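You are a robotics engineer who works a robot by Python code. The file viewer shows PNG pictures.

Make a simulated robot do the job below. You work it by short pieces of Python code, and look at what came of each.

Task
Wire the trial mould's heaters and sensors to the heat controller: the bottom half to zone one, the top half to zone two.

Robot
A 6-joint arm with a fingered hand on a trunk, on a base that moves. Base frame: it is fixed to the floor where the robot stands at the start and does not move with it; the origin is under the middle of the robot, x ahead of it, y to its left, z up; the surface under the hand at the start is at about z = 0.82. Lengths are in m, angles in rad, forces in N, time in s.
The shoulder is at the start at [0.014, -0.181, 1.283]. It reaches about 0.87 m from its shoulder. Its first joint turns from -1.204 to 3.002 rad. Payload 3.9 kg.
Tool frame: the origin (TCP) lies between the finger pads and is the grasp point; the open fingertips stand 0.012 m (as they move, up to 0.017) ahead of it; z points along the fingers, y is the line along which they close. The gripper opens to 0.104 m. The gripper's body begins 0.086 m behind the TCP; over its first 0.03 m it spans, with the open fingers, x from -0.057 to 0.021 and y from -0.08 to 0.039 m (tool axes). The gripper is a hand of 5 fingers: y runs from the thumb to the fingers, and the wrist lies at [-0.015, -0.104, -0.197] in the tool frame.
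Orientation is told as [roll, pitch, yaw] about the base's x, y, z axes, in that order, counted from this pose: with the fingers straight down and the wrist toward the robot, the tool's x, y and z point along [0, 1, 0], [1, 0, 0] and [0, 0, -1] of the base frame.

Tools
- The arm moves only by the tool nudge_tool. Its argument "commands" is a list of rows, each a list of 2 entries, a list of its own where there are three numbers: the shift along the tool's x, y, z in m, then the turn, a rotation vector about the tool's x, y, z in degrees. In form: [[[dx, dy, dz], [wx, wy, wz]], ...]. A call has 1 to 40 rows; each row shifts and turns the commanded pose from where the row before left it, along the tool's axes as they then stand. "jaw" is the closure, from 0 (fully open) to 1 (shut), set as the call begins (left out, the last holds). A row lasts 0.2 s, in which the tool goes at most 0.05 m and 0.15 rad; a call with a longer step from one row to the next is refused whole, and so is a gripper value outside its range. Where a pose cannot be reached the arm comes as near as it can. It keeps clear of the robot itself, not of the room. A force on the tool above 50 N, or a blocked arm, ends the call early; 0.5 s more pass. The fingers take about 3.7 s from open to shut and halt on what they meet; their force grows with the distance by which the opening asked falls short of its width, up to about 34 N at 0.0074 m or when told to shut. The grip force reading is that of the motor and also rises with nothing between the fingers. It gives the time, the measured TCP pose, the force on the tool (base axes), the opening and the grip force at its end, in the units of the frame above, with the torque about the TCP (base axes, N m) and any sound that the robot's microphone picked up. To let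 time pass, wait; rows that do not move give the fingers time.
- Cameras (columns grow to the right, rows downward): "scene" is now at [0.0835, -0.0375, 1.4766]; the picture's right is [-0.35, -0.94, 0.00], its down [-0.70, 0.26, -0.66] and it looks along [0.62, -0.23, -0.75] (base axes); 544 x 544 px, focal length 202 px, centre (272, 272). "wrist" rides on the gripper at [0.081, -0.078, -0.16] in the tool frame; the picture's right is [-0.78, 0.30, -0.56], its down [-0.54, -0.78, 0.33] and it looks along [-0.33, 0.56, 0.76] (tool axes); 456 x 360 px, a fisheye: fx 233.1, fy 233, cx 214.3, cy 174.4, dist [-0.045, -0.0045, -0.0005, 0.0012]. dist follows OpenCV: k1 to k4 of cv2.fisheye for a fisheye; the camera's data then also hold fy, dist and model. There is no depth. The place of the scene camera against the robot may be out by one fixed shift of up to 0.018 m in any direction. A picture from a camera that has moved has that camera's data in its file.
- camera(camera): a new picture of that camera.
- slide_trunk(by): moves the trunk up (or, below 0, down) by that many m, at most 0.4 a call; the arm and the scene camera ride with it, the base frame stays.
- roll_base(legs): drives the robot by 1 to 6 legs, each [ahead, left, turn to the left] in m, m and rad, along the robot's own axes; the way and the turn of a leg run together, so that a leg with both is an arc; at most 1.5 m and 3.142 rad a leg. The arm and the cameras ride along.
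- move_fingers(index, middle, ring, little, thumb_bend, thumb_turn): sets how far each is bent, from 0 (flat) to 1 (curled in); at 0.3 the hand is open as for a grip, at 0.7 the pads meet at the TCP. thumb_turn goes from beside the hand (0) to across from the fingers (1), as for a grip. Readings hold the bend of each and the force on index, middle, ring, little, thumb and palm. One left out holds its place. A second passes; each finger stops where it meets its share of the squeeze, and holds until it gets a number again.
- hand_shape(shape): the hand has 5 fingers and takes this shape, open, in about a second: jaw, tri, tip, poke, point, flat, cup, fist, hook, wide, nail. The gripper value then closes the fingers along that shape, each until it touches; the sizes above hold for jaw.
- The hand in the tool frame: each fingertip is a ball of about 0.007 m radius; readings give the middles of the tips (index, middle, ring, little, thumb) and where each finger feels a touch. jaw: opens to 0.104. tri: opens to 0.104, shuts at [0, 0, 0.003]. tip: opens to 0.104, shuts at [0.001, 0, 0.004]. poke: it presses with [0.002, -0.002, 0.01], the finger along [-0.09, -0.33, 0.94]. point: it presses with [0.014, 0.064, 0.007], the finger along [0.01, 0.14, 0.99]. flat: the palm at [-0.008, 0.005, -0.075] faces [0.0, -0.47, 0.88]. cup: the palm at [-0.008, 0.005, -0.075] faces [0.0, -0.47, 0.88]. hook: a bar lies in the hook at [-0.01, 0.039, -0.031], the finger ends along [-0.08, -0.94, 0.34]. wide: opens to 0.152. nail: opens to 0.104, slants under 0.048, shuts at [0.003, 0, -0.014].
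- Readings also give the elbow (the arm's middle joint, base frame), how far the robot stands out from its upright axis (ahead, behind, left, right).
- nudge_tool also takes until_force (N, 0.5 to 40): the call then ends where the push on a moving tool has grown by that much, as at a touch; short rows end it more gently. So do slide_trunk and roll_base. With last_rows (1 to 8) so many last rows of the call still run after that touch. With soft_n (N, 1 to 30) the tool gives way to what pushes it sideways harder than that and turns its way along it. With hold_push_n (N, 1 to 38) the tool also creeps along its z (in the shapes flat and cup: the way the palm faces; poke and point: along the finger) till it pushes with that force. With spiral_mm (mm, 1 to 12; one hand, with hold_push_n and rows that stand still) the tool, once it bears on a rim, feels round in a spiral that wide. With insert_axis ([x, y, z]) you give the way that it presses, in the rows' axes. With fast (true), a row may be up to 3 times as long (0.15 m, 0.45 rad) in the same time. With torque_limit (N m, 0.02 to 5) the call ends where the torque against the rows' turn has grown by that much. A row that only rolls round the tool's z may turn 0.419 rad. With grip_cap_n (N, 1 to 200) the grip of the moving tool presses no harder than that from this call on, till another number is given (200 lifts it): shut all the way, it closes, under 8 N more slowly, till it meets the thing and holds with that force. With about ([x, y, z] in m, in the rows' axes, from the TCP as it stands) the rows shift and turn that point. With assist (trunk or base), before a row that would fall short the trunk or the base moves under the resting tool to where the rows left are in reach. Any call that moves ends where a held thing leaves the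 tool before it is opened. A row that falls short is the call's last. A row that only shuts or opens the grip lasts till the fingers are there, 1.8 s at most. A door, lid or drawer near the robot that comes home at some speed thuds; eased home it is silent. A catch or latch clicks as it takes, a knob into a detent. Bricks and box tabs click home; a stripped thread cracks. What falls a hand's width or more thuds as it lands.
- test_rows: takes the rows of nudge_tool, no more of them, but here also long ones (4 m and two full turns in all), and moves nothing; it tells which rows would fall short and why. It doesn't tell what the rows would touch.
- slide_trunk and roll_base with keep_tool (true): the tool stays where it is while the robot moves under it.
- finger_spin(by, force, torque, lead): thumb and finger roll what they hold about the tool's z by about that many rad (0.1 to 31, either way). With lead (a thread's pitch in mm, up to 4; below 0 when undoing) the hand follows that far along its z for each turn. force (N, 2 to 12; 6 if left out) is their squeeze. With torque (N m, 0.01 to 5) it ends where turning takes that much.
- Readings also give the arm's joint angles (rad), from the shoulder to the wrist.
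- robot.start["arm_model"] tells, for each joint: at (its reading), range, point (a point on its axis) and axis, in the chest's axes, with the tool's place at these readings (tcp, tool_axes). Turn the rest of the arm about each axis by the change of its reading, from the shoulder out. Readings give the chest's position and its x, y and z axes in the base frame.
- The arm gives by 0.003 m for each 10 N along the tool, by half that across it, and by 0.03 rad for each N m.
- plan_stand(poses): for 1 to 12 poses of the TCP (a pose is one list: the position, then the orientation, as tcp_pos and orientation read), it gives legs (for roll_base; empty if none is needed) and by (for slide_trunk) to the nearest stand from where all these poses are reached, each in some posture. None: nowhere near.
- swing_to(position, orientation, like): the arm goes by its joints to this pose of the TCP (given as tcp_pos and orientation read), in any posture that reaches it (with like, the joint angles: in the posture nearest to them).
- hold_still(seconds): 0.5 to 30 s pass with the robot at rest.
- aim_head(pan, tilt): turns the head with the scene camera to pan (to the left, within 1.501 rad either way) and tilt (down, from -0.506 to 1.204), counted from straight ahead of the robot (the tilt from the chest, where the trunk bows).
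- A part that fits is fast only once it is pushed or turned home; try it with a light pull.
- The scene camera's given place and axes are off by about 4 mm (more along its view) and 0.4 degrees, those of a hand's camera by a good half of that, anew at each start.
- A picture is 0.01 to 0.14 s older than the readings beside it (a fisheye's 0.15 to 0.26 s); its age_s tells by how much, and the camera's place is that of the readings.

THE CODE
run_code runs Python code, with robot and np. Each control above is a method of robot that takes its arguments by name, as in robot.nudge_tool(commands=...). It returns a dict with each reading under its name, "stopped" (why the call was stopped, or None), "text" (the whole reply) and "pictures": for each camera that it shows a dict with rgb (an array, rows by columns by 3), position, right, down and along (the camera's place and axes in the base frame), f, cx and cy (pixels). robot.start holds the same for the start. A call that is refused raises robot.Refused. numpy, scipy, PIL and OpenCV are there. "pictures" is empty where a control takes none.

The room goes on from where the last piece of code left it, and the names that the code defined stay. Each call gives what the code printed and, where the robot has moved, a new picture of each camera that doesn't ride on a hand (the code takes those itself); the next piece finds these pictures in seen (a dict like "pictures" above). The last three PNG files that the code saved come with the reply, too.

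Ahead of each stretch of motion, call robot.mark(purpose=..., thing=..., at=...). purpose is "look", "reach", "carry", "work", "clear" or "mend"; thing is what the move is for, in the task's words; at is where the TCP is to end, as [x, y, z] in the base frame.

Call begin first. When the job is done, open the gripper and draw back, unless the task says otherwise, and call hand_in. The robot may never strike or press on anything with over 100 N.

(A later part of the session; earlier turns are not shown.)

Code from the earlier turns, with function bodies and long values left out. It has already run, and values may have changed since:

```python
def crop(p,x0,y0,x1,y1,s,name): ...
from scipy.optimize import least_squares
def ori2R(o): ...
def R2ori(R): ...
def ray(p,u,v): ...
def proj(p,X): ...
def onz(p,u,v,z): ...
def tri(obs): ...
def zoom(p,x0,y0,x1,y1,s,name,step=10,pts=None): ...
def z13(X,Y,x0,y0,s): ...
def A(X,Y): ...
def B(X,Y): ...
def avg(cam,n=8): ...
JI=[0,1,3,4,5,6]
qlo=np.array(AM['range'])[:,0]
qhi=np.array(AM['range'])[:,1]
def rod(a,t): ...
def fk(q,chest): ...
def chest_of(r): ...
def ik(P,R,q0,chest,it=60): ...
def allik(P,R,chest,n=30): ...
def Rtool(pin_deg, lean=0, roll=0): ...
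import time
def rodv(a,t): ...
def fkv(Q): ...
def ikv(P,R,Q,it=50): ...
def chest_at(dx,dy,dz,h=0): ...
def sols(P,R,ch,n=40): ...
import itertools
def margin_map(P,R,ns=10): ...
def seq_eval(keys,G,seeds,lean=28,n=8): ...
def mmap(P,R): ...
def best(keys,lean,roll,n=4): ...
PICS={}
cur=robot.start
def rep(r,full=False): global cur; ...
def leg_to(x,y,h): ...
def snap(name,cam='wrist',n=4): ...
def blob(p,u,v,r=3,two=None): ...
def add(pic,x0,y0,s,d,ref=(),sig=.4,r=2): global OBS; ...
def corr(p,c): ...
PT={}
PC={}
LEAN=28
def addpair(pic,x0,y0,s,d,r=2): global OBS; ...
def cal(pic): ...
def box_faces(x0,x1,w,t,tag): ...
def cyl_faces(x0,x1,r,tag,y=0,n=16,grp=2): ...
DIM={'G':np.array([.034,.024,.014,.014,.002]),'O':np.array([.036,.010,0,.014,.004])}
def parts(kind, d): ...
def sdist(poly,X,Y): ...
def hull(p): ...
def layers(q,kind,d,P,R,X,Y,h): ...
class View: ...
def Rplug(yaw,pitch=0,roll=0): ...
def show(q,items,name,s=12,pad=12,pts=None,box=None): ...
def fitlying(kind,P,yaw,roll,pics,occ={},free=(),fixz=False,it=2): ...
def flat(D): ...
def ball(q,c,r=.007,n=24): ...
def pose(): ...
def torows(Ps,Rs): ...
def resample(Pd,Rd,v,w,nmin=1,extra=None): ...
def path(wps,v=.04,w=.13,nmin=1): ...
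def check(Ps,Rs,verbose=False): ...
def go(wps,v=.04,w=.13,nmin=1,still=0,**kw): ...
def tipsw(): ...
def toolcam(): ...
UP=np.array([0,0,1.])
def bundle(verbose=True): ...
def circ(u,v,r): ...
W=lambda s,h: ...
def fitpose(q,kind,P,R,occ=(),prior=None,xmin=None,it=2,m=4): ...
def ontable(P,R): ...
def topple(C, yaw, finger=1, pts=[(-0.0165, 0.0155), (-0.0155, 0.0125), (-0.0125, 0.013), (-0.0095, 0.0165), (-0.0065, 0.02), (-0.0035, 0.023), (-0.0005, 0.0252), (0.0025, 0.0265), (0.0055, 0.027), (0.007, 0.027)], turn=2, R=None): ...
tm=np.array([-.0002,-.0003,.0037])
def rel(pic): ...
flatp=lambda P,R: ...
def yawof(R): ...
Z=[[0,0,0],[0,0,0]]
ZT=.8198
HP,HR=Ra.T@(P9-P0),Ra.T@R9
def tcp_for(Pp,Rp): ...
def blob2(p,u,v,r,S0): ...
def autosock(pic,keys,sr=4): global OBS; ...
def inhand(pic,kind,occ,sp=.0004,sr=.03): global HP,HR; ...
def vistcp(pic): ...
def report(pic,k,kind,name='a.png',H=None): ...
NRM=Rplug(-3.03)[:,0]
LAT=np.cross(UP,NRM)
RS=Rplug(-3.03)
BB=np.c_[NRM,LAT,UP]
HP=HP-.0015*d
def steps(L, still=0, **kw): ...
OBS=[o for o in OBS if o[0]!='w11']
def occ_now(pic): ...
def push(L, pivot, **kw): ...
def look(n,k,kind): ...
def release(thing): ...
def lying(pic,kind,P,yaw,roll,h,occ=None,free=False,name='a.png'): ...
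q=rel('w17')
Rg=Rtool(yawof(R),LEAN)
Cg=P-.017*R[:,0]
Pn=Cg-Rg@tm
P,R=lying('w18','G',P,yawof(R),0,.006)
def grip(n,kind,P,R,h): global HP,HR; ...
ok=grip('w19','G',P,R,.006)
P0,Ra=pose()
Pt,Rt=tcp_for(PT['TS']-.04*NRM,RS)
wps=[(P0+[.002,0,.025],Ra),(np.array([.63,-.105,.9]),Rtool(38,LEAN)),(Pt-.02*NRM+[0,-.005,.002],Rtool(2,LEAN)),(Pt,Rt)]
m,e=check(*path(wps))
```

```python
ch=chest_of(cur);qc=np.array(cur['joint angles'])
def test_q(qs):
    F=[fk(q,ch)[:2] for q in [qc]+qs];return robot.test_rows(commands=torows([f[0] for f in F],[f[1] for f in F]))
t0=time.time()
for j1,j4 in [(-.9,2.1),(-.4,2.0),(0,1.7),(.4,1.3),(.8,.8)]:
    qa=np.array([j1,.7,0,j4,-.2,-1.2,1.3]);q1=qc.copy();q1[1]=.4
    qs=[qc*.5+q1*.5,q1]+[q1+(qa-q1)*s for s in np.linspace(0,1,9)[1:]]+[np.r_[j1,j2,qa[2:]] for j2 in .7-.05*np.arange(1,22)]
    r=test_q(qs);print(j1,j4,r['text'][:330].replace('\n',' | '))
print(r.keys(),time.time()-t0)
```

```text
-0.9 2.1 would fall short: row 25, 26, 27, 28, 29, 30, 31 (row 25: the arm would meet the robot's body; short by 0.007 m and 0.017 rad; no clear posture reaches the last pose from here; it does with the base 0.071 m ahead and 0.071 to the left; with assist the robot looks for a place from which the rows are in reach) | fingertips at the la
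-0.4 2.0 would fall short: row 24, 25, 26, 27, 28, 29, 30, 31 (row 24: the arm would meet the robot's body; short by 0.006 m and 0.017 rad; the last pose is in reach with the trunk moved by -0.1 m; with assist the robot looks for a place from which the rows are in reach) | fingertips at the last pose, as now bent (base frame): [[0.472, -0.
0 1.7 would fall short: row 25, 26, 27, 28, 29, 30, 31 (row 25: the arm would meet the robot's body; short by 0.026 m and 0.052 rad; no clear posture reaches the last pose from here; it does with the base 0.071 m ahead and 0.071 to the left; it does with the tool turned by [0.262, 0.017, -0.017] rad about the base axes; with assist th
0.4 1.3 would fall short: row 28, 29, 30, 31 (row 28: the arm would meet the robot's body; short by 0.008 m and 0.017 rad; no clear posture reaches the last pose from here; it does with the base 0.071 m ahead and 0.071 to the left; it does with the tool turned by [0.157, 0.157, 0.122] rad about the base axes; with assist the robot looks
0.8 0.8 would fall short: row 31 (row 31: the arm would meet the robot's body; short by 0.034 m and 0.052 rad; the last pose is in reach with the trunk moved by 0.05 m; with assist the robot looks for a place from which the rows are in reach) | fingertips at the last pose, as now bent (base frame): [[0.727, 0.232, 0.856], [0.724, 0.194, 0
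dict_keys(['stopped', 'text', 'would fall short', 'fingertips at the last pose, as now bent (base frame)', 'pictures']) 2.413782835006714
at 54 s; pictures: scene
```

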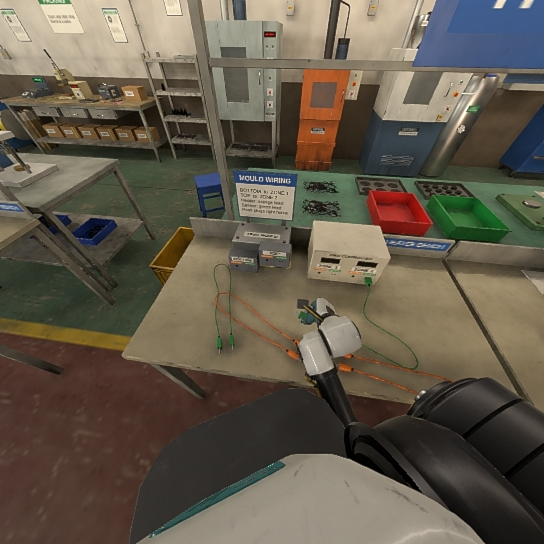

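```python
def j2min(j1): return np.interp(j1,[-1,-.4,0,.4,.8],[0,.02,0,-.17,-.28])
def marg(Q):
    Q=np.atleast_2d(Q);m=np.minimum(Q-qlo,qhi-Q);m[:,3]=np.minimum(Q[:,3]-.45,qhi[3]-Q[:,3]);m[:,1]=Q[:,1]-j2min(Q[:,0]);return np.minimum(m[:,JI].min(1),-Q[:,5]-.05)
G=np.array(list(itertools.product([.05,.085,.12,.155,.19],np.arange(-.1,.36,.05),[.06,0,-.06],np.arange(-.3,1.1,.15))))
CH=[chest_at(*g) for g in G];cpG=np.array([c[0] for c in CH]);cRG=np.array([c[1] for c in CH])
def mmap(P,R):
    Pc=np.einsum('nji,nj->ni',cRG,np.array(P)-cpG);Rc=cRG.transpose(0,2,1)@R;best=np.full(len(G),-1.);QB=np.zeros((len(G),7))
    for j5,j7 in ((1,-1.5),(0,1.5)):
        Q,e,pts=ikv(Pc,Rc,np.tile((0.,.5,0,1.5,j5,-1.2,j7),(len(G),1)).astype(float),22);m=marg(Q);m[e>1e-3]=-1;s=m>best;best[s]=m[s];QB[s]=Q[s]
    return best,QB
M={}
for k in ['TS','2H','1H','1S','BH','BS','TH']:
    for roll in ((0,25) if k[1]=='H' else (0,)):
        a_=mmap(PT[k]-.07*NRM+.008*UP,Rtool(-3,LEAN,roll));b_=mmap(PT[k]-.01*NRM+.008*UP,Rtool(-8,LEAN,roll));M[k+('r' if roll else '')]=(np.minimum(a_[0],b_[0]),b_[1])
PL={'O2a':([.481,-.272],81),'O2b':([.442,-.266],80),'G1a':([.478,.126],-161),'G1b':([.492,.088],-161),'O1a':([.499,-.131],-121),'O1b':([.465,-.111],-121)}
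for k,(P,a_) in PL.items():
    for lean in (28,22): M[k+('s' if lean==22 else '')]=mmap(np.r_[P,.84],Rtool(a_,lean))
def best(ks,n=4):
    m=np.min([M[k][0] for k in ks],0);i=np.argsort(-m)[:n];print(ks,[(G[j].round(2).tolist(),float(round(m[j],2))) for j in i]);return np.array([M[k][1][i[0]][JI] for k in ks]).round(2)
for s in ('','s'):
    print(best(['TS','O2a'+s,'2H','O2b'+s]));best(['TS','O2a'+s,'2H','O2b'+s,'THr']);best(['O2a'+s,'2H','O2b'+s]);best(['O2a'+s,'2H','O2b'+s,'THr'])
    best(['TH','G1a'+s,'G1b'+s,'1S','BS','O1a'+s,'O1b'+s,'1H','BH']);best(['TS','G1a'+s,'G1b'+s,'1S','BS','O1a'+s,'O1b'+s,'1H','BH'])
```

```text
['TS', 'O2a', '2H', 'O2b'] [([0.12, -0.1, 0.06, 0.6], 0.06), ([0.12, -0.05, 0.06, 0.45], -0.01), ([0.16, -0.1, 0.06, 0.6], -0.02), ([0.19, 0.25, 0.06, 0.0], -0.04)]
[[ 0.79 -0.07  0.6  -0.81 -1.59  2.61]
 [-1.03  0.71  1.91 -0.86 -0.36  2.41]
 [ 0.2   0.42  1.26 -0.37 -1.54  2.4 ]
 [-1.08  0.59  1.95 -0.96 -0.36  2.39]]
['TS', 'O2a', '2H', 'O2b', 'THr'] [([0.12, -0.1, 0.06, 0.6], 0.04), ([0.12, -0.05, 0.06, 0.45], -0.03), ([0.19, 0.25, 0.06, 0.0], -0.04), ([0.16, -0.1, 0.06, 0.6], -0.04)]
['O2a', '2H', 'O2b'] [([0.08, -0.1, 0.06, 0.45], 0.33), ([0.12, -0.05, 0.06, 0.3], 0.29), ([0.12, 0.0, 0.06, 0.15], 0.29), ([0.05, -0.1, 0.0, 0.45], 0.29)]
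['O2a', '2H', 'O2b', 'THr'] [([0.08, -0.1, 0.06, 0.6], 0.12), ([0.08, -0.05, 0.06, 0.45], 0.05), ([0.12, -0.1, 0.06, 0.6], 0.04), ([0.08, -0.1, 0.0, 0.45], -0.0)]
['TH', 'G1a', 'G1b', '1S', 'BS', 'O1a', 'O1b', '1H', 'BH'] [([0.12, 0.3, 0.06, 0.6], 0.15), ([0.19, 0.35, 0.06, 0.45], 0.14), ([0.12, 0.25, 0.06, 0.6], 0.11), ([0.19, 0.3, 0.06, 0.45], 0.08)]
['TS', 'G1a', 'G1b', '1S', 'BS', 'O1a', 'O1b', '1H', 'BH'] [([0.12, 0.3, 0.06, 0.6], 0.15), ([0.19, 0.35, 0.06, 0.45], 0.14), ([0.12, 0.25, 0.06, 0.6], 0.11), ([0.19, 0.3, 0.06, 0.45], 0.08)]
['TS', 'O2as', '2H', 'O2bs'] [([0.12, -0.1, 0.06, 0.6], 0.06), ([0.08, 0.0, 0.06, 0.45], 0.03), ([0.12, -0.05, 0.06, 0.45], -0.01), ([0.16, -0.1, 0.06, 0.6], -0.02)]
[[ 0.79 -0.07  0.6  -0.81 -1.59  2.61]
 [-0.99  0.61  2.02 -0.53 -0.5   1.91]
 [ 0.2   0.42  1.26 -0.37 -1.54  2.4 ]
 [-1.04  0.47  2.06 -0.62 -0.49  1.87]]
['TS', 'O2as', '2H', 'O2bs', 'THr'] [([0.12, -0.1, 0.06, 0.6], 0.04), ([0.08, 0.0, 0.06, 0.45], 0.03), ([0.12, -0.05, 0.06, 0.45], -0.03), ([0.16, -0.1, 0.06, 0.6], -0.04)]
['O2as', '2H', 'O2bs'] [([0.08, -0.1, 0.06, 0.45], 0.36), ([0.12, -0.05, 0.06, 0.3], 0.29), ([0.12, 0.0, 0.06, 0.15], 0.29), ([0.12, 0.05, 0.0, 0.0], 0.28)]
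['O2as', '2H', 'O2bs', 'THr'] [([0.08, -0.1, 0.06, 0.6], 0.12), ([0.05, -0.05, 0.06, 0.6], 0.06), ([0.05, 0.0, 0.06, 0.45], 0.05), ([0.08, -0.05, 0.06, 0.45], 0.05)]
['TH', 'G1as', 'G1bs', '1S', 'BS', 'O1as', 'O1bs', '1H', 'BH'] [([0.12, 0.3, 0.06, 0.6], 0.25), ([0.12, 0.25, 0.06, 0.6], 0.23), ([0.12, 0.2, 0.06, 0.6], 0.19), ([0.19, 0.35, 0.06, 0.45], 0.18)]
['TS', 'G1as', 'G1bs', '1S', 'BS', 'O1as', 'O1bs', '1H', 'BH'] [([0.12, 0.3, 0.06, 0.6], 0.25), ([0.12, 0.25, 0.06, 0.6], 0.23), ([0.12, 0.2, 0.06, 0.6], 0.19), ([0.19, 0.35, 0.06, 0.45], 0.18)]
at 54 s; pictures: none, as the robot has not moved
```

```python
G=np.array(list(itertools.product(np.arange(.04,.17,.02),np.arange(-.24,.01,.03),[.065,.03,0],np.arange(.45,1.11,.075))))
CH=[chest_at(*g) for g in G];cpG=np.array([c[0] for c in CH]);cRG=np.array([c[1] for c in CH])
M={}
for k,roll in [('TS',0),('2H',0),('TH',25),('TH',40)]:
    a_=mmap(PT[k]-.06*NRM+.008*UP,Rtool(-3,LEAN,roll));b_=mmap(PT[k]-.008*NRM+.008*UP,Rtool(-8,LEAN,roll));M[k+(str(roll) if roll else '')]=(np.minimum(a_[0],b_[0]),b_[1])
for k in ('O2a','O2b'): M[k]=mmap(np.r_[PL[k][0],.845],Rtool(PL[k][1],LEAN))
print(best(['TS','O2a','2H','O2b'],6));print(best(['TS','O2a','2H','O2b','TH25'],6));print(best(['TS','O2a','2H','O2b','TH40'],6))
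```

```text
['TS', 'O2a', '2H', 'O2b'] [([0.14, -0.21, 0.06, 0.9], 0.08), ([0.12, -0.21, 0.0, 0.82], 0.07), ([0.12, -0.15, 0.03, 0.68], 0.07), ([0.12, -0.15, 0.06, 0.75], 0.07), ([0.14, -0.18, 0.03, 0.75], 0.07), ([0.14, -0.18, 0.06, 0.82], 0.06)]
[[ 0.79  0.05  0.59 -0.67 -1.72  2.76]
 [-1.03  0.26  2.04 -0.85 -0.52  2.14]
 [-0.04  0.54  1.49 -0.18 -1.78  2.7 ]
 [-1.06  0.08  2.05 -0.96 -0.46  2.09]]
['TS', 'O2a', '2H', 'O2b', 'TH25'] [([0.14, -0.21, 0.06, 0.9], 0.08), ([0.12, -0.21, 0.0, 0.82], 0.07), ([0.12, -0.15, 0.03, 0.68], 0.07), ([0.12, -0.15, 0.06, 0.75], 0.07), ([0.14, -0.18, 0.03, 0.75], 0.07), ([0.14, -0.18, 0.06, 0.82], 0.06)]
[[ 0.79  0.05  0.59 -0.67 -1.72  2.76]
 [-1.03  0.26  2.04 -0.85 -0.52  2.14]
 [-0.04  0.54  1.49 -0.18 -1.78  2.7 ]
 [-1.06  0.08  2.05 -0.96 -0.46  2.09]
 [ 0.66  0.06  0.94 -0.42 -1.59  2.82]]
['TS', 'O2a', '2H', 'O2b', 'TH40'] [([0.14, -0.21, 0.06, 0.9], 0.08), ([0.12, -0.21, 0.0, 0.82], 0.07), ([0.12, -0.15, 0.03, 0.68], 0.07), ([0.12, -0.15, 0.06, 0.75], 0.07), ([0.14, -0.18, 0.03, 0.75], 0.07), ([0.14, -0.18, 0.06, 0.82], 0.06)]
[[ 0.79  0.05  0.59 -0.67 -1.72  2.76]
 [-1.03  0.26  2.04 -0.85 -0.52  2.14]
 [-0.04  0.54  1.49 -0.18 -1.78  2.7 ]
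 [-1.06  0.08  2.05 -0.96 -0.46  2.09]
 [ 0.51  0.12  1.22 -0.22 -1.51  2.86]]
at 54 s; pictures: none, as the robot has not moved
```

```python
def check(Ps,Rs,verbose=False,ch=None,test=True):
    c=chest_of(cur) if ch is None else ch;q=np.array(cur['joint angles']);ms=[];em=0;dq=0
    for P,R in zip(Ps,Rs):
        qn,e=ik(P,R,q,c);dq=max(dq,np.abs(qn-q).max());q=qn;ms.append(marg(q)[0]);em=max(em,e)
        if verbose: print(P.round(3),q[JI].round(2),round(e,4))
    print('rows',len(Ps)-1,'margins',np.round(ms,2).tolist(),'err',round(em,4),'maxdq',round(dq,2),'qend',q[JI].round(2))
    if test and ch is None:
        r=robot.test_rows(commands=torows(Ps,Rs));s=r.get('would fall short');print('  test:',r['text'].split('\n')[0][:250]);return 'row' not in str(s)
keep=cur
for st in [(.14,-.01,.6),(.14,.02,.6),(.15,0,.62)]:
    x0,y0,h0=keep['robot x, y, heading'];D=rod(UP,st[2]-h0);f=lambda p:D@(np.array(p)-[x0,y0,0])+[st[0],st[1],0]
    cur=dict(keep);cur['tcp_pos']=f(keep['tcp_pos']);cur['orientation']=R2ori(D@ori2R(keep['orientation']));c=chest_of(keep);c=(f(c[0]),D@c[1]);print(st,cur['tcp_pos'])
    wps=[(np.array([.665,-.045,.905]),Rtool(42,LEAN)),(Pt-.015*NRM+[0,-.003,.002],Rtool(5,LEAN)),(Pt,Rt),(Pt+.05*NRM,Rtool(-9,LEAN))]
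    check(*path(wps),ch=c)
cur=keep
```

```text
(0.14, -0.01, 0.6) [ 0.5783 -0.0225  0.8838]
rows 14 margins [0.03, 0.03, 0.04, 0.04, 0.04, 0.02, 0.01, 0.02, 0.04, 0.06, 0.09, 0.13, 0.17, 0.18, 0.2] err 0.0001 maxdq 0.16 qend [ 0.56  0.06  1.19 -0.75 -1.81  2.31]
(0.14, 0.02, 0.6) [0.5783 0.0075 0.8838]
rows 14 margins [0.03, 0.06, 0.11, 0.15, 0.16, 0.15, 0.12, 0.1, 0.11, 0.12, 0.15, 0.18, 0.16, 0.17, 0.19] err 0.0001 maxdq 0.15 qend [ 0.51  0.12  1.26 -0.7  -1.82  2.28]
(0.15, 0, 0.62) [ 0.5884 -0.0037  0.8838]
rows 14 margins [0.03, 0.04, 0.07, 0.08, 0.08, 0.07, 0.05, 0.03, 0.05, 0.07, 0.1, 0.14, 0.14, 0.15, 0.16] err 0.0001 maxdq 0.15 qend [ 0.5   0.09  1.28 -0.73 -1.85  2.29]
at 54 s; pictures: none, as the robot has not moved
```

```python
robot.mark(purpose='carry',thing='green sensor plug to the TOP half sensor socket',at=(Pt+.04*NRM).tolist())
rep(robot.roll_base(legs=[leg_to(.135,.04,.6)],keep_tool=True));print(cur['robot x, y, heading'])
wps=[(np.array([.655,-.085,.905]),Rtool(32,LEAN)),(Pt-.015*NRM+[0,-.003,.002],Rtool(2,LEAN)),(Pt,Rt)]
if check(*path(wps)):
    go(wps,v=.03,w=.11);print(cur['fingertips'])
    w=snap('w21');zoom(w,0,0,456,360,2.5,'b.png',20)
    autosock('w21',['TH','TS'],5)
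    H=inhand('w21','G',occ_now('w21'));report('w21','TS','G','a.png',H)
```

```text
t 55.6 stop None P [0.5744, -0.1439, 0.8838] o [0.489, 0.002, -0.435] F [-1.0, -0.1, -0.4] M [-0.03, -0.04, -0.02] w 0.0213 g 15.3 ff [13.3, 0.1, 0.0, 0.0, 13.2, 0.0] q [-0.813, 0.771, 0.0, 2.321, -0.253, -0.976, 1.965] {'touch': [[-0.0005, 0.0123, 0.0022], None, None, None, [0.0001, -0.013, 0.0023]], 'cut short': 'leg 1'}
[0.1456, 0.0036, 0.545]
rows 12 margins [0.21, 0.2, 0.2, 0.24, 0.17, 0.08, 0.02, -0.0, 0.01, 0.03, 0.07, 0.11, 0.13] err 0.0002 maxdq 0.2 qend [ 0.4  -0.04  1.44 -0.85 -1.79  2.15]
  test: would fall short: row 6, 7, 8, 9, 10, 11, 12 (row 6: the arm would meet the robot's body; short by 0.006 m and 0.035 rad; another posture of the arm reaches the last pose; with assist the robot looks for a place from which the rows are in reach)
at 56 s; pictures: scene
```

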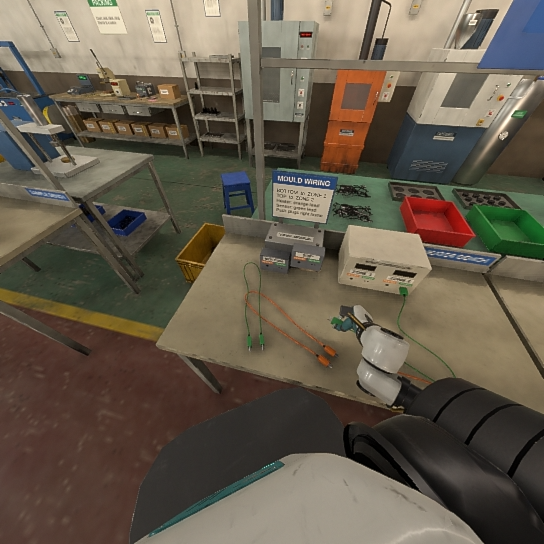

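```python
print(cur['text'][-400:])
wps=[(np.array([.675,-.102,.905]),Rtool(42,LEAN)),(Pt-.012*NRM+[0,-.016,.002],Rtool(10,LEAN)),(Pt,Rt)]
if check(*path(wps,v=.03,w=.11)):
    go(wps,v=.03,w=.11);print(cur['fingertips'])
    w=snap('w21');zoom(w,0,0,456,360,2.5,'b.png',20)
    autosock('w21',['TH','TS'],5)
    H=inhand('w21','G',occ_now('w21'));report('w21','TS','G','a.png',H)
```

```text
: [-0.813, 0.771, 0.0, 2.321, -0.253, -0.976, 1.965]
elbow: [0.2334, -0.4204, 1.0983]
trunk travel left (down, up): [-0.386, 0.072]
robot x, y, heading: [0.1456, 0.0036, 0.545]
stands out: [0.319, 0.322, 0.284, 0.494]
chest position: [0.1201, -0.0133, 1.2815]
chest axes: [[0.856, 0.5168, -0.0145], [-0.5168, 0.8561, 0.0026], [0.0137, 0.0052, 0.9999]]
head pan, tilt: [-0.356, 0.831]
cut short: leg 1
rows 14 margins [0.21, 0.21, 0.22, 0.26, 0.33, 0.27, 0.19, 0.13, 0.11, 0.1, 0.1, 0.1, 0.11, 0.12, 0.13] err 0.0001 maxdq 0.18 qend [ 0.4  -0.04  1.44 -0.85 -1.79  2.15]
  test: every row is in reach
t 59.8 stop None P [0.7346, -0.0468, 0.9096] o [0.485, 0.002, -1.63] F [-0.4, 1.2, 0.4] M [0.0, -0.02, 0.01] w 0.0213 g 15.3 ff [13.1, 0.1, 0.0, 0.0, 13.3, 0.0] q [0.396, -0.059, 0.0, 1.447, -0.867, -1.789, 2.143] {'touch': [[0.0001, 0.0125, 0.0029], None, None, None, [-0.0002, -0.0129, 0.0024]], "joints allow a turn about the tool's z of": [0.349, -4.189]}
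   miss mm [-1.1  0.4 -0.6] deg [-0.34  0.27  0.18]
[[0.0003, 0.016, 0.0036], [-0.0091, -0.002, -0.0592], [-0.0251, -0.004, -0.0647], [-0.0372, -0.0051, -0.0708], [0.0003, -0.0178, 0.0019]]
TH [ 3.1 -1.1]; TS [-0.5  2.2]; 
fit [ 0.7515 -0.0477  0.9024] ypr [-1.   0.7  0.4] rms 2.68
 slip mm [-0.3  0.4  0. ] deg [0.7 0.5 1.8]
vis-read [-0.2  0.3 -0.2] tip-socket (in,left,up) mm [-27.    1.5  -1.1] face [-41.2   1.   -0.9] ypr [2.  0.7 0.3]
at 60 s; pictures: scene, b.png, a.png
```

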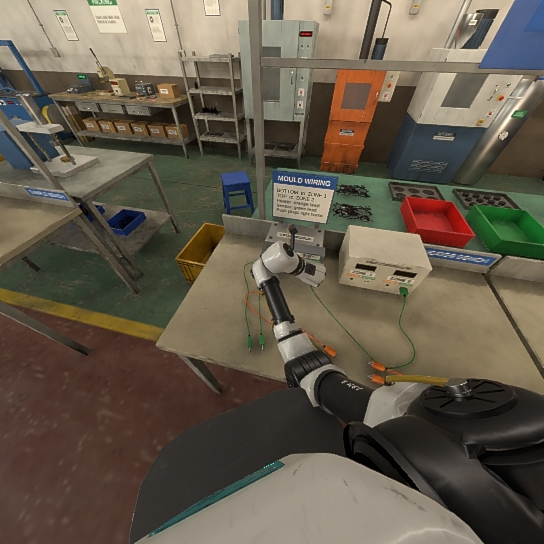

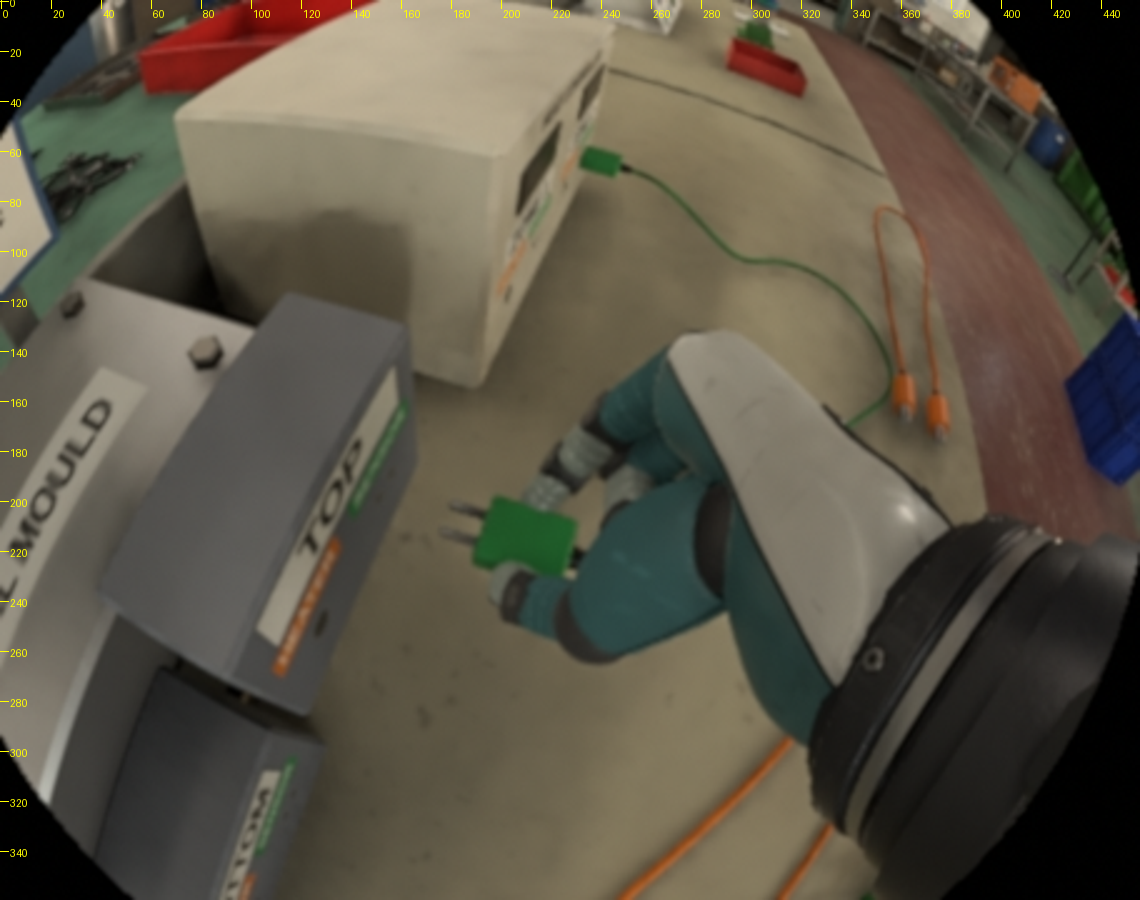

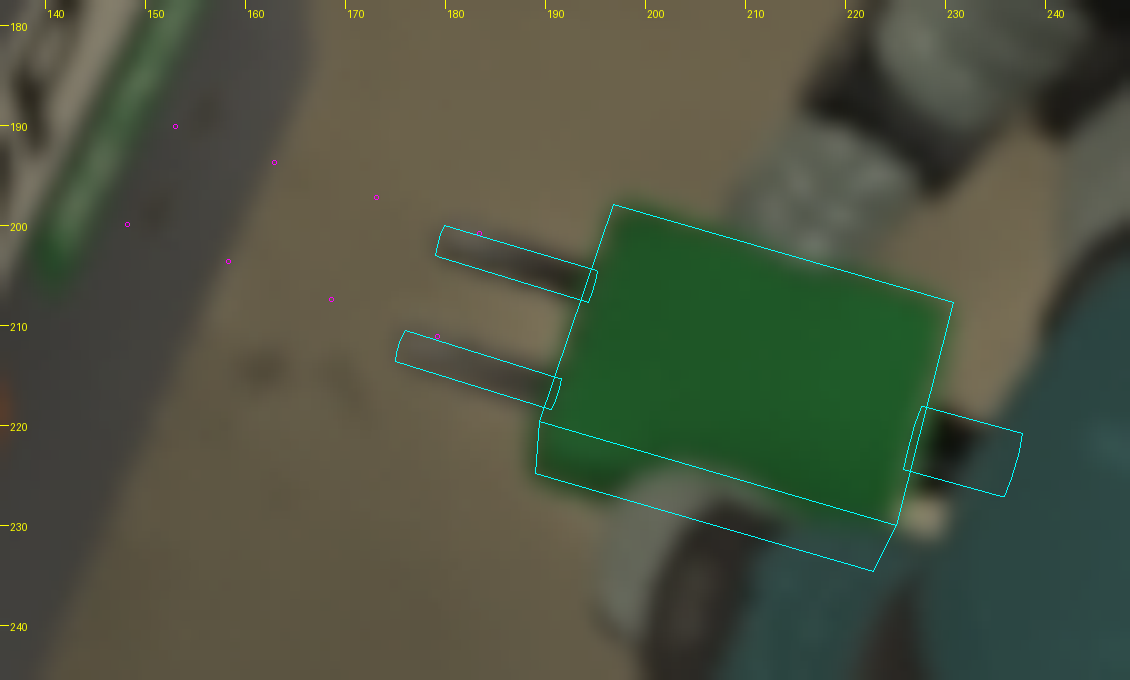

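```python
def enh(p,box,s,name,pts=None,lo=2,hi=70):
    x0,y0,x1,y1=box;a_=p['rgb'].astype(float);l,h=np.percentile(a_[y0:y1,x0:x1],[lo,hi]);zoom(np.clip((a_-l)/(h-l)*255,0,255).astype(np.uint8),x0,y0,x1,y1,s,name,5,pts)
def local(pic,keys):
    # shift the camera in the level plane so that the seen holes match
    global OBS
    ob=[o for o in OBS if o[0]==pic and o[1] in keys];p=PICS[pic];Rc=np.c_[p['right'],p['down'],p['along']]
    def f(x):
        PC[pic]=np.r_[0,0,0,Rc.T@(BB@np.r_[x,0])];return (proj(cal(pic),np.array([PT[o[1]] for o in ob]))-np.array([o[2:4] for o in ob])).ravel()
    o=least_squares(f,[0,0.]);print('local shift mm',(o.x*1000).round(1),'res',f(o.x).round(2))
w=snap('w21',n=12)
autosock('w21',['TH'],5);local('w21',['TH']);autosock('w21',['TS'],1)
enh(w,(115,175,185,265),12,'b.png',proj(cal('w21'),np.array([PT['TH'],PT['TS']+.0054*LAT,PT['TS']-.0054*LAT])),hi=55)
report('w21','TS','G','a.png',H)
```

```text
TH [ 2.6 -0.6]; 
local shift mm [1.8 1.4] res [-0.  0.]
TS [-0.2 -0.2]; 
vis-read [ 1.8  1.7 -0.2] tip-socket (in,left,up) mm [-25.2   2.9  -1.1] face [-39.4   2.5  -0.9] ypr [2.  0.7 0.3]
at 60 s; pictures: b.png, a.png
```

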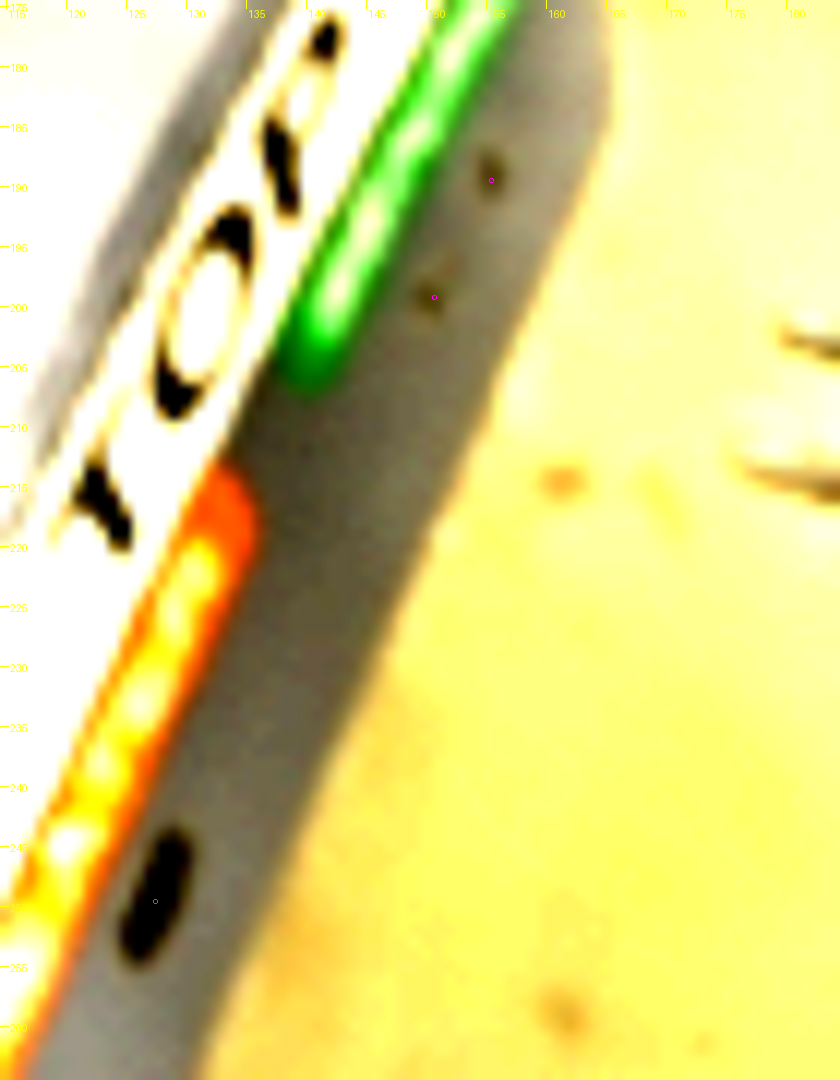

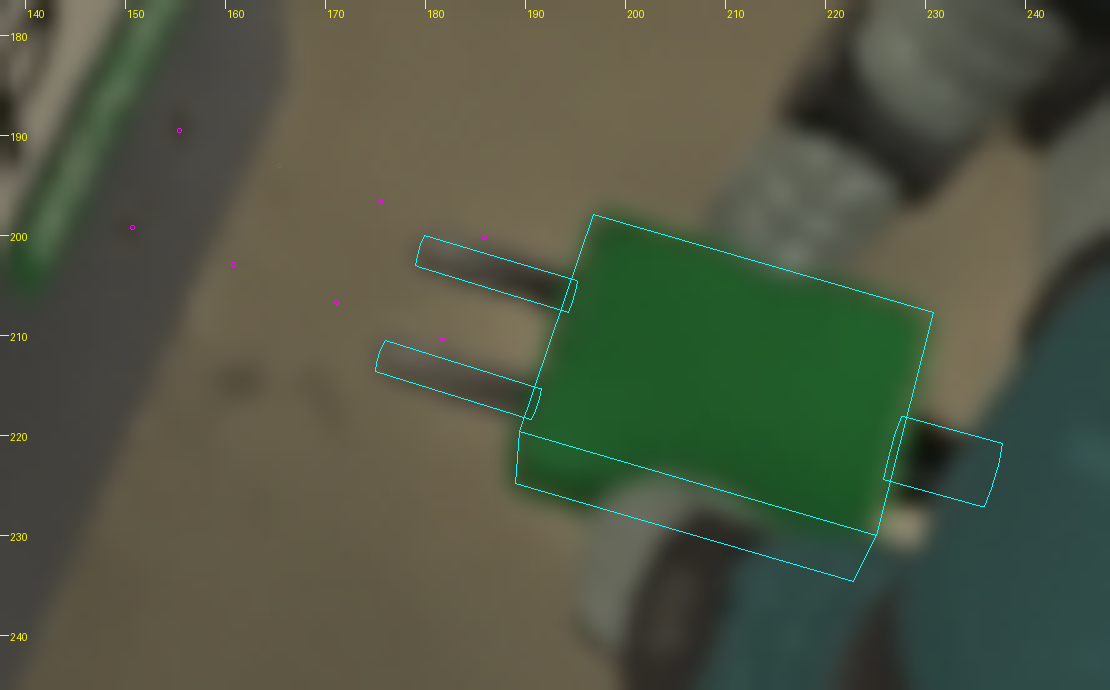

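```python
def approach(pic,k,kind,H,depth=4.5,dz=.3,yaw0=-.5):
    Pv,Rv=vistcp(pic);Pp,Rp=Pv+Rv@H[0],Rv@H[1];tip=Pp+DIM[kind][3]*Rp[:,0];e=BB.T@(PT[k]-tip)*1000;a_=BB.T@Rp[:,0]
    yaw=yaw0-np.degrees(np.arctan2(a_[1],a_[0]));pit=np.degrees(np.arcsin(a_[2]))*.6;D=e[0]-2.5
    L=[(D*f,e[1]*g,(e[2]+dz)*g,yaw*g,pit*g) for f,g in [(.17,.3),(.22,.35),(.22,.25),(.22,.1),(.17,0)]];n=int(round((depth+2.5)/2.3));L+=[((depth+2.5)/n,0,0,0,0)]*n
    P0,Ra=pose();t=H[0]+DIM[kind][3]*H[1][:,0];T_=P0+Ra@t;R=Ra;Ps=[P0];Rs=[Ra]
    for s in L:
        T_=T_+BB@np.array(s[:3])/1000;R=rod(UP,np.radians(s[3]))@rod(LAT,np.radians(s[4]))@R;Ps.append(T_-R@t);Rs.append(R)
    rep(robot.nudge_tool(commands=torows(Ps,Rs),until_force=5.));print('   planned',(BB.T@(Ps[-1]-P0)*1000).round(1),'moved',(BB.T@(pose()[0]-P0)*1000).round(1))
robot.mark(purpose='work',thing='push the green sensor plug into the TOP half sensor socket',at=(pose()[0]+.04*NRM).tolist())
approach('w21','TS','G',H)
H=look('w22','TS','G')
```

```text
t 62.0 stop None P [0.7632, -0.0491, 0.9107] o [0.496, 0.006, -1.678] F [-1.6, 0.4, 0.3] M [0.02, 0.0, 0.03] w 0.0217 g 17.2 ff [13.0, 0.1, 0.0, 0.1, 13.5, 0.0] q [0.48, -0.017, 0.0, 1.319, -0.826, -1.782, 2.217] {'touch': [[-0.0003, 0.0125, 0.0044], None, None, None, [0.0006, -0.0126, 0.0013]], "joints allow a turn about the tool's z of": [0.524, -4.363]}
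   planned [29.6 -1.6  1.2] moved [28.7 -0.8  1.1]
fit [ 0.7802 -0.051   0.9037] ypr [-4.3 -0.3  1.9] rms 5.47
 slip mm [-0.2  0.2  0.1] deg [2.  0.1 1.3]
vis-read [-1.   0.5  1.1] tip-socket (in,left,up) mm [ 0.9 -1.   1.8] face [-13.2  -0.7   1.7] ypr [-1.3 -0.4  1.9]
at 62 s; pictures: scene, b.png, a.png
```

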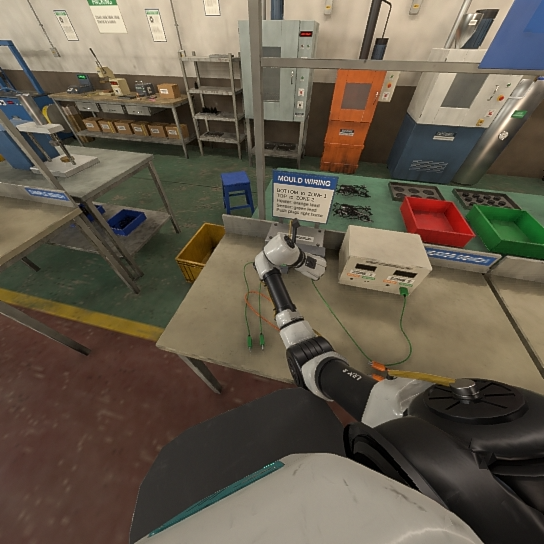

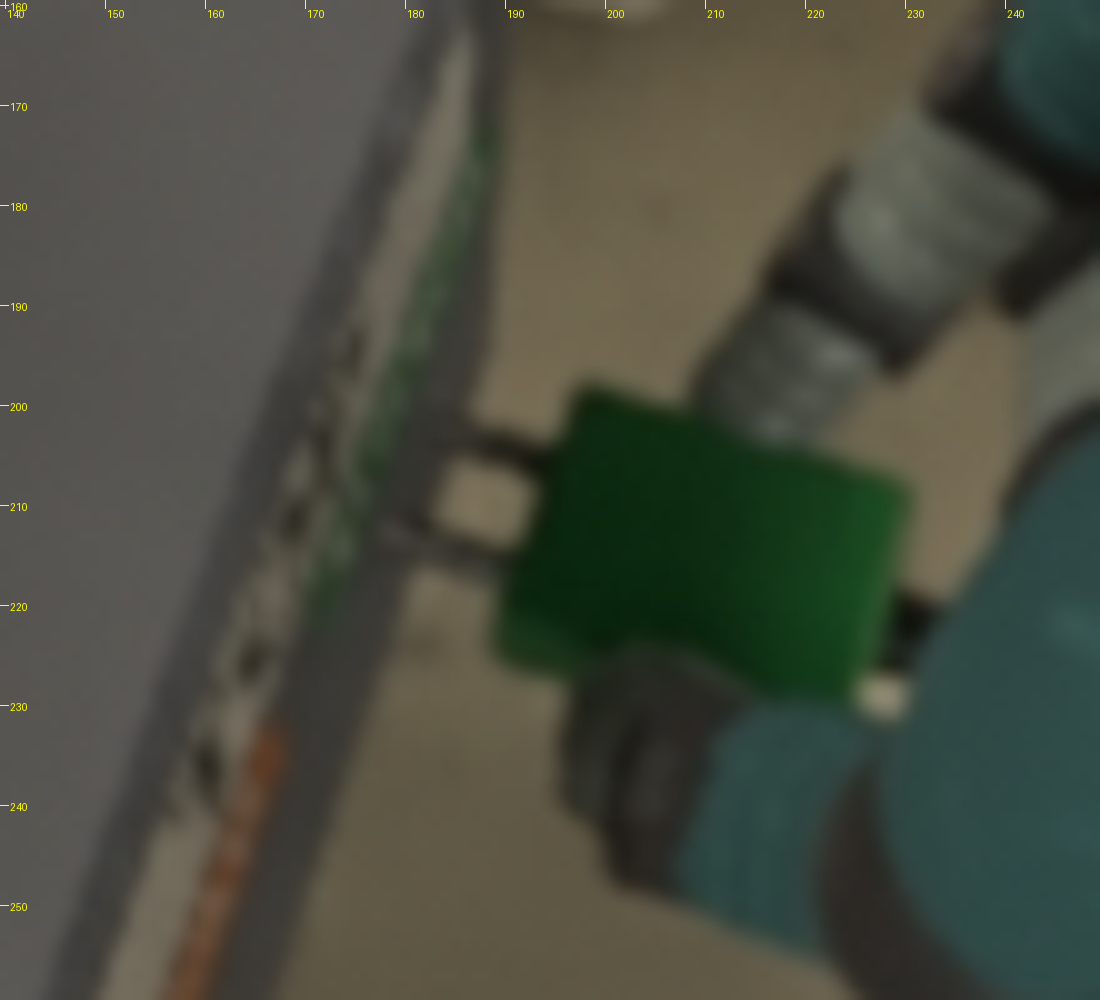

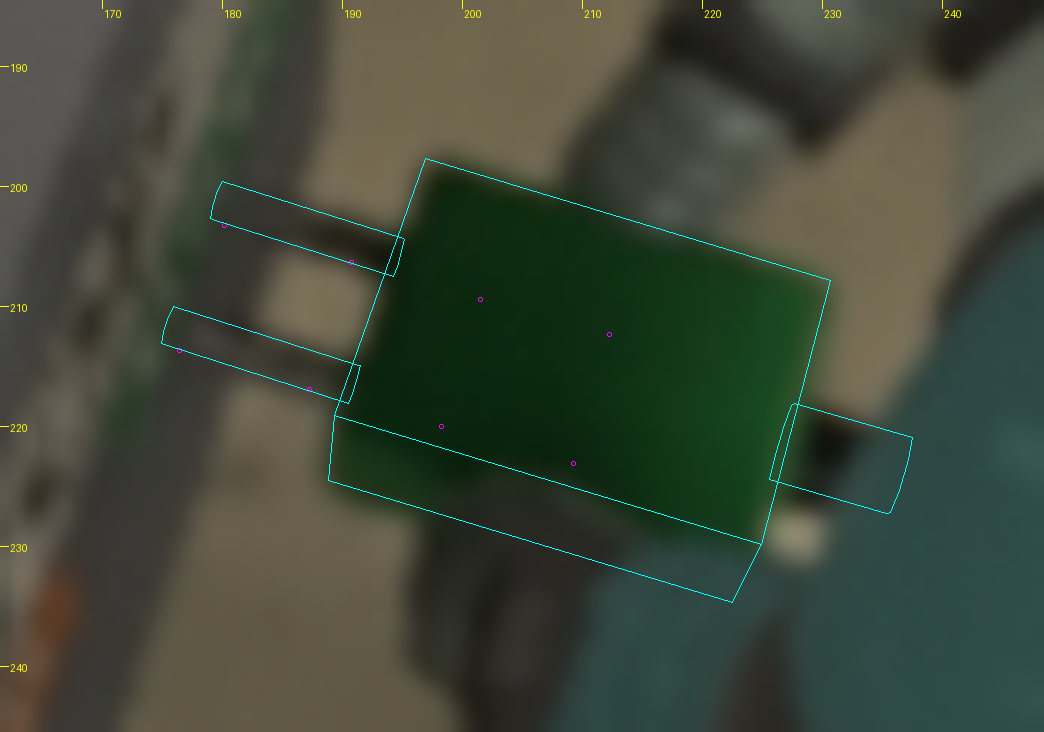

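```python
push([(2,0,0,0),(2,0,0,-.5),(2,0,0,-1),(2,0,0,-1),(2,0,0,-1),(2,0,0,-.7),(2,0,0,-.3),(2,0,0,0),(2,0,0,0),(1.5,0,0,0),(1.5,0,0,0)],PT['TS'],until_force=18.)
w=snap('w23');zoom(w,140,160,250,260,10,'b.png')
```

```text
t 64.5 stop None P [0.7779, -0.0485, 0.9121] o [0.489, 0.006, -1.758] F [-18.2, 2.8, -0.4] M [0.02, 0.09, -0.06] w 0.0202 g 34.2 ff [28.4, 0.0, 0.1, 0.0, 29.2, 0.1] q [0.569, -0.002, 0.0, 1.176, -0.799, -1.803, 2.304] {'touch': [[-0.0008, 0.0155, 0.0029], None, None, None, [-0.0027, -0.0101, 0.0005]], "joints allow a turn about the tool's z of": [0.524, -4.538], 'heard': 'snap'}
   moved [14.6  1.4  1.4] tips [0.0, 0.0177, 0.0046] [-0.0031, -0.0139, 0.0016]
at 64 s; pictures: scene, b.png
```

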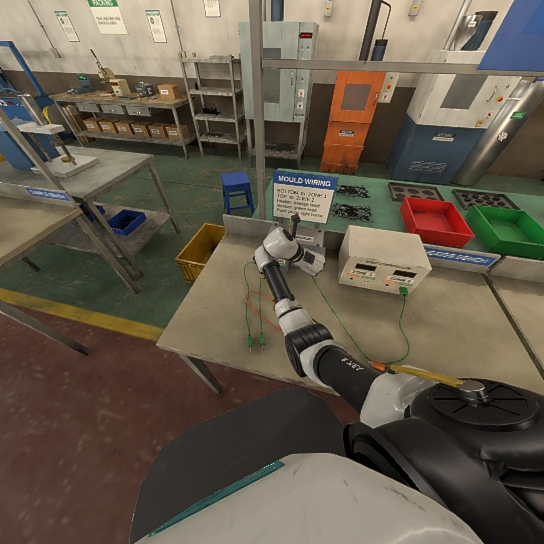

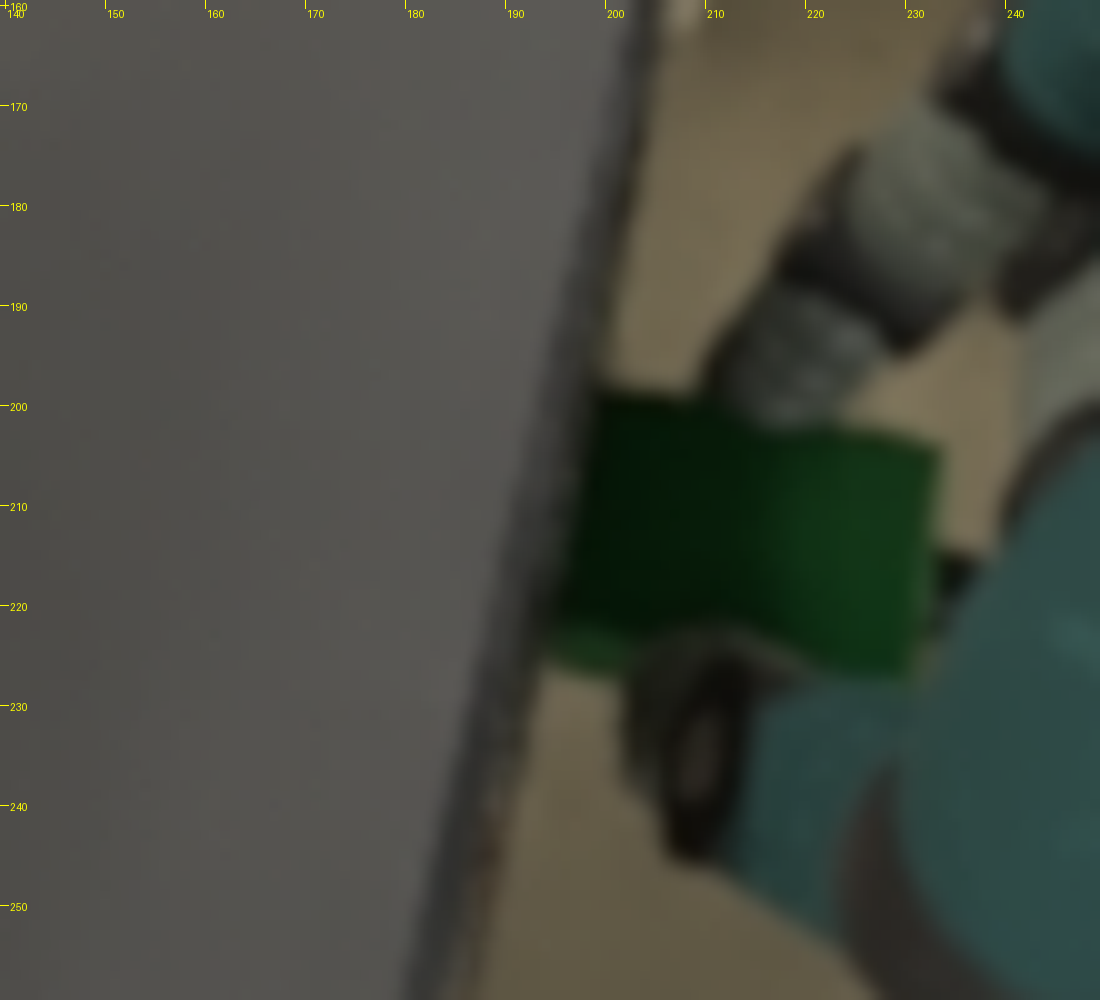

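```python
def pull(thing,d=12.3):
    robot.mark(purpose='work',thing='light pull on '+thing,at=(pose()[0]-.003*NRM).tolist())
    steps([(-d*f,0,-.9*f) for f in (.22,.28,.25,.15,.1)],still=2)
pull('the green plug in the TOP sensor socket')
w=snap('w24');zoom(w,140,160,250,260,10,'b.png')
s=snap('s5','scene');zoom(s,150,320,290,430,8,'a.png');zoom(PICS['s1'],115,335,255,435,8,'c.png')
```

```text
t 66.3 stop None P [0.774, -0.0472, 0.9104] o [0.499, 0.007, -1.756] F [3.4, -2.0, 1.2] M [0.01, 0.0, 0.03] w 0.0206 g 33.7 ff [27.1, 0.1, 0.1, 0.0, 26.3, 0.1] q [0.546, -0.012, 0.0, 1.215, -0.815, -1.806, 2.302] {'mean force': [2.71, -1.56, 1.05], 'touch': [[0.0003, 0.0139, 0.0042], None, None, None, [-0.0009, -0.0099, 0.0022]], "joints allow a turn about the tool's z of": [0.524, -4.363]}
   moved [-4.   1.1 -1.7] tips [0.0, 0.0177, 0.0046] [-0.0019, -0.0151, 0.0014]
at 66 s; pictures: scene, b.png, a.png, c.png
```

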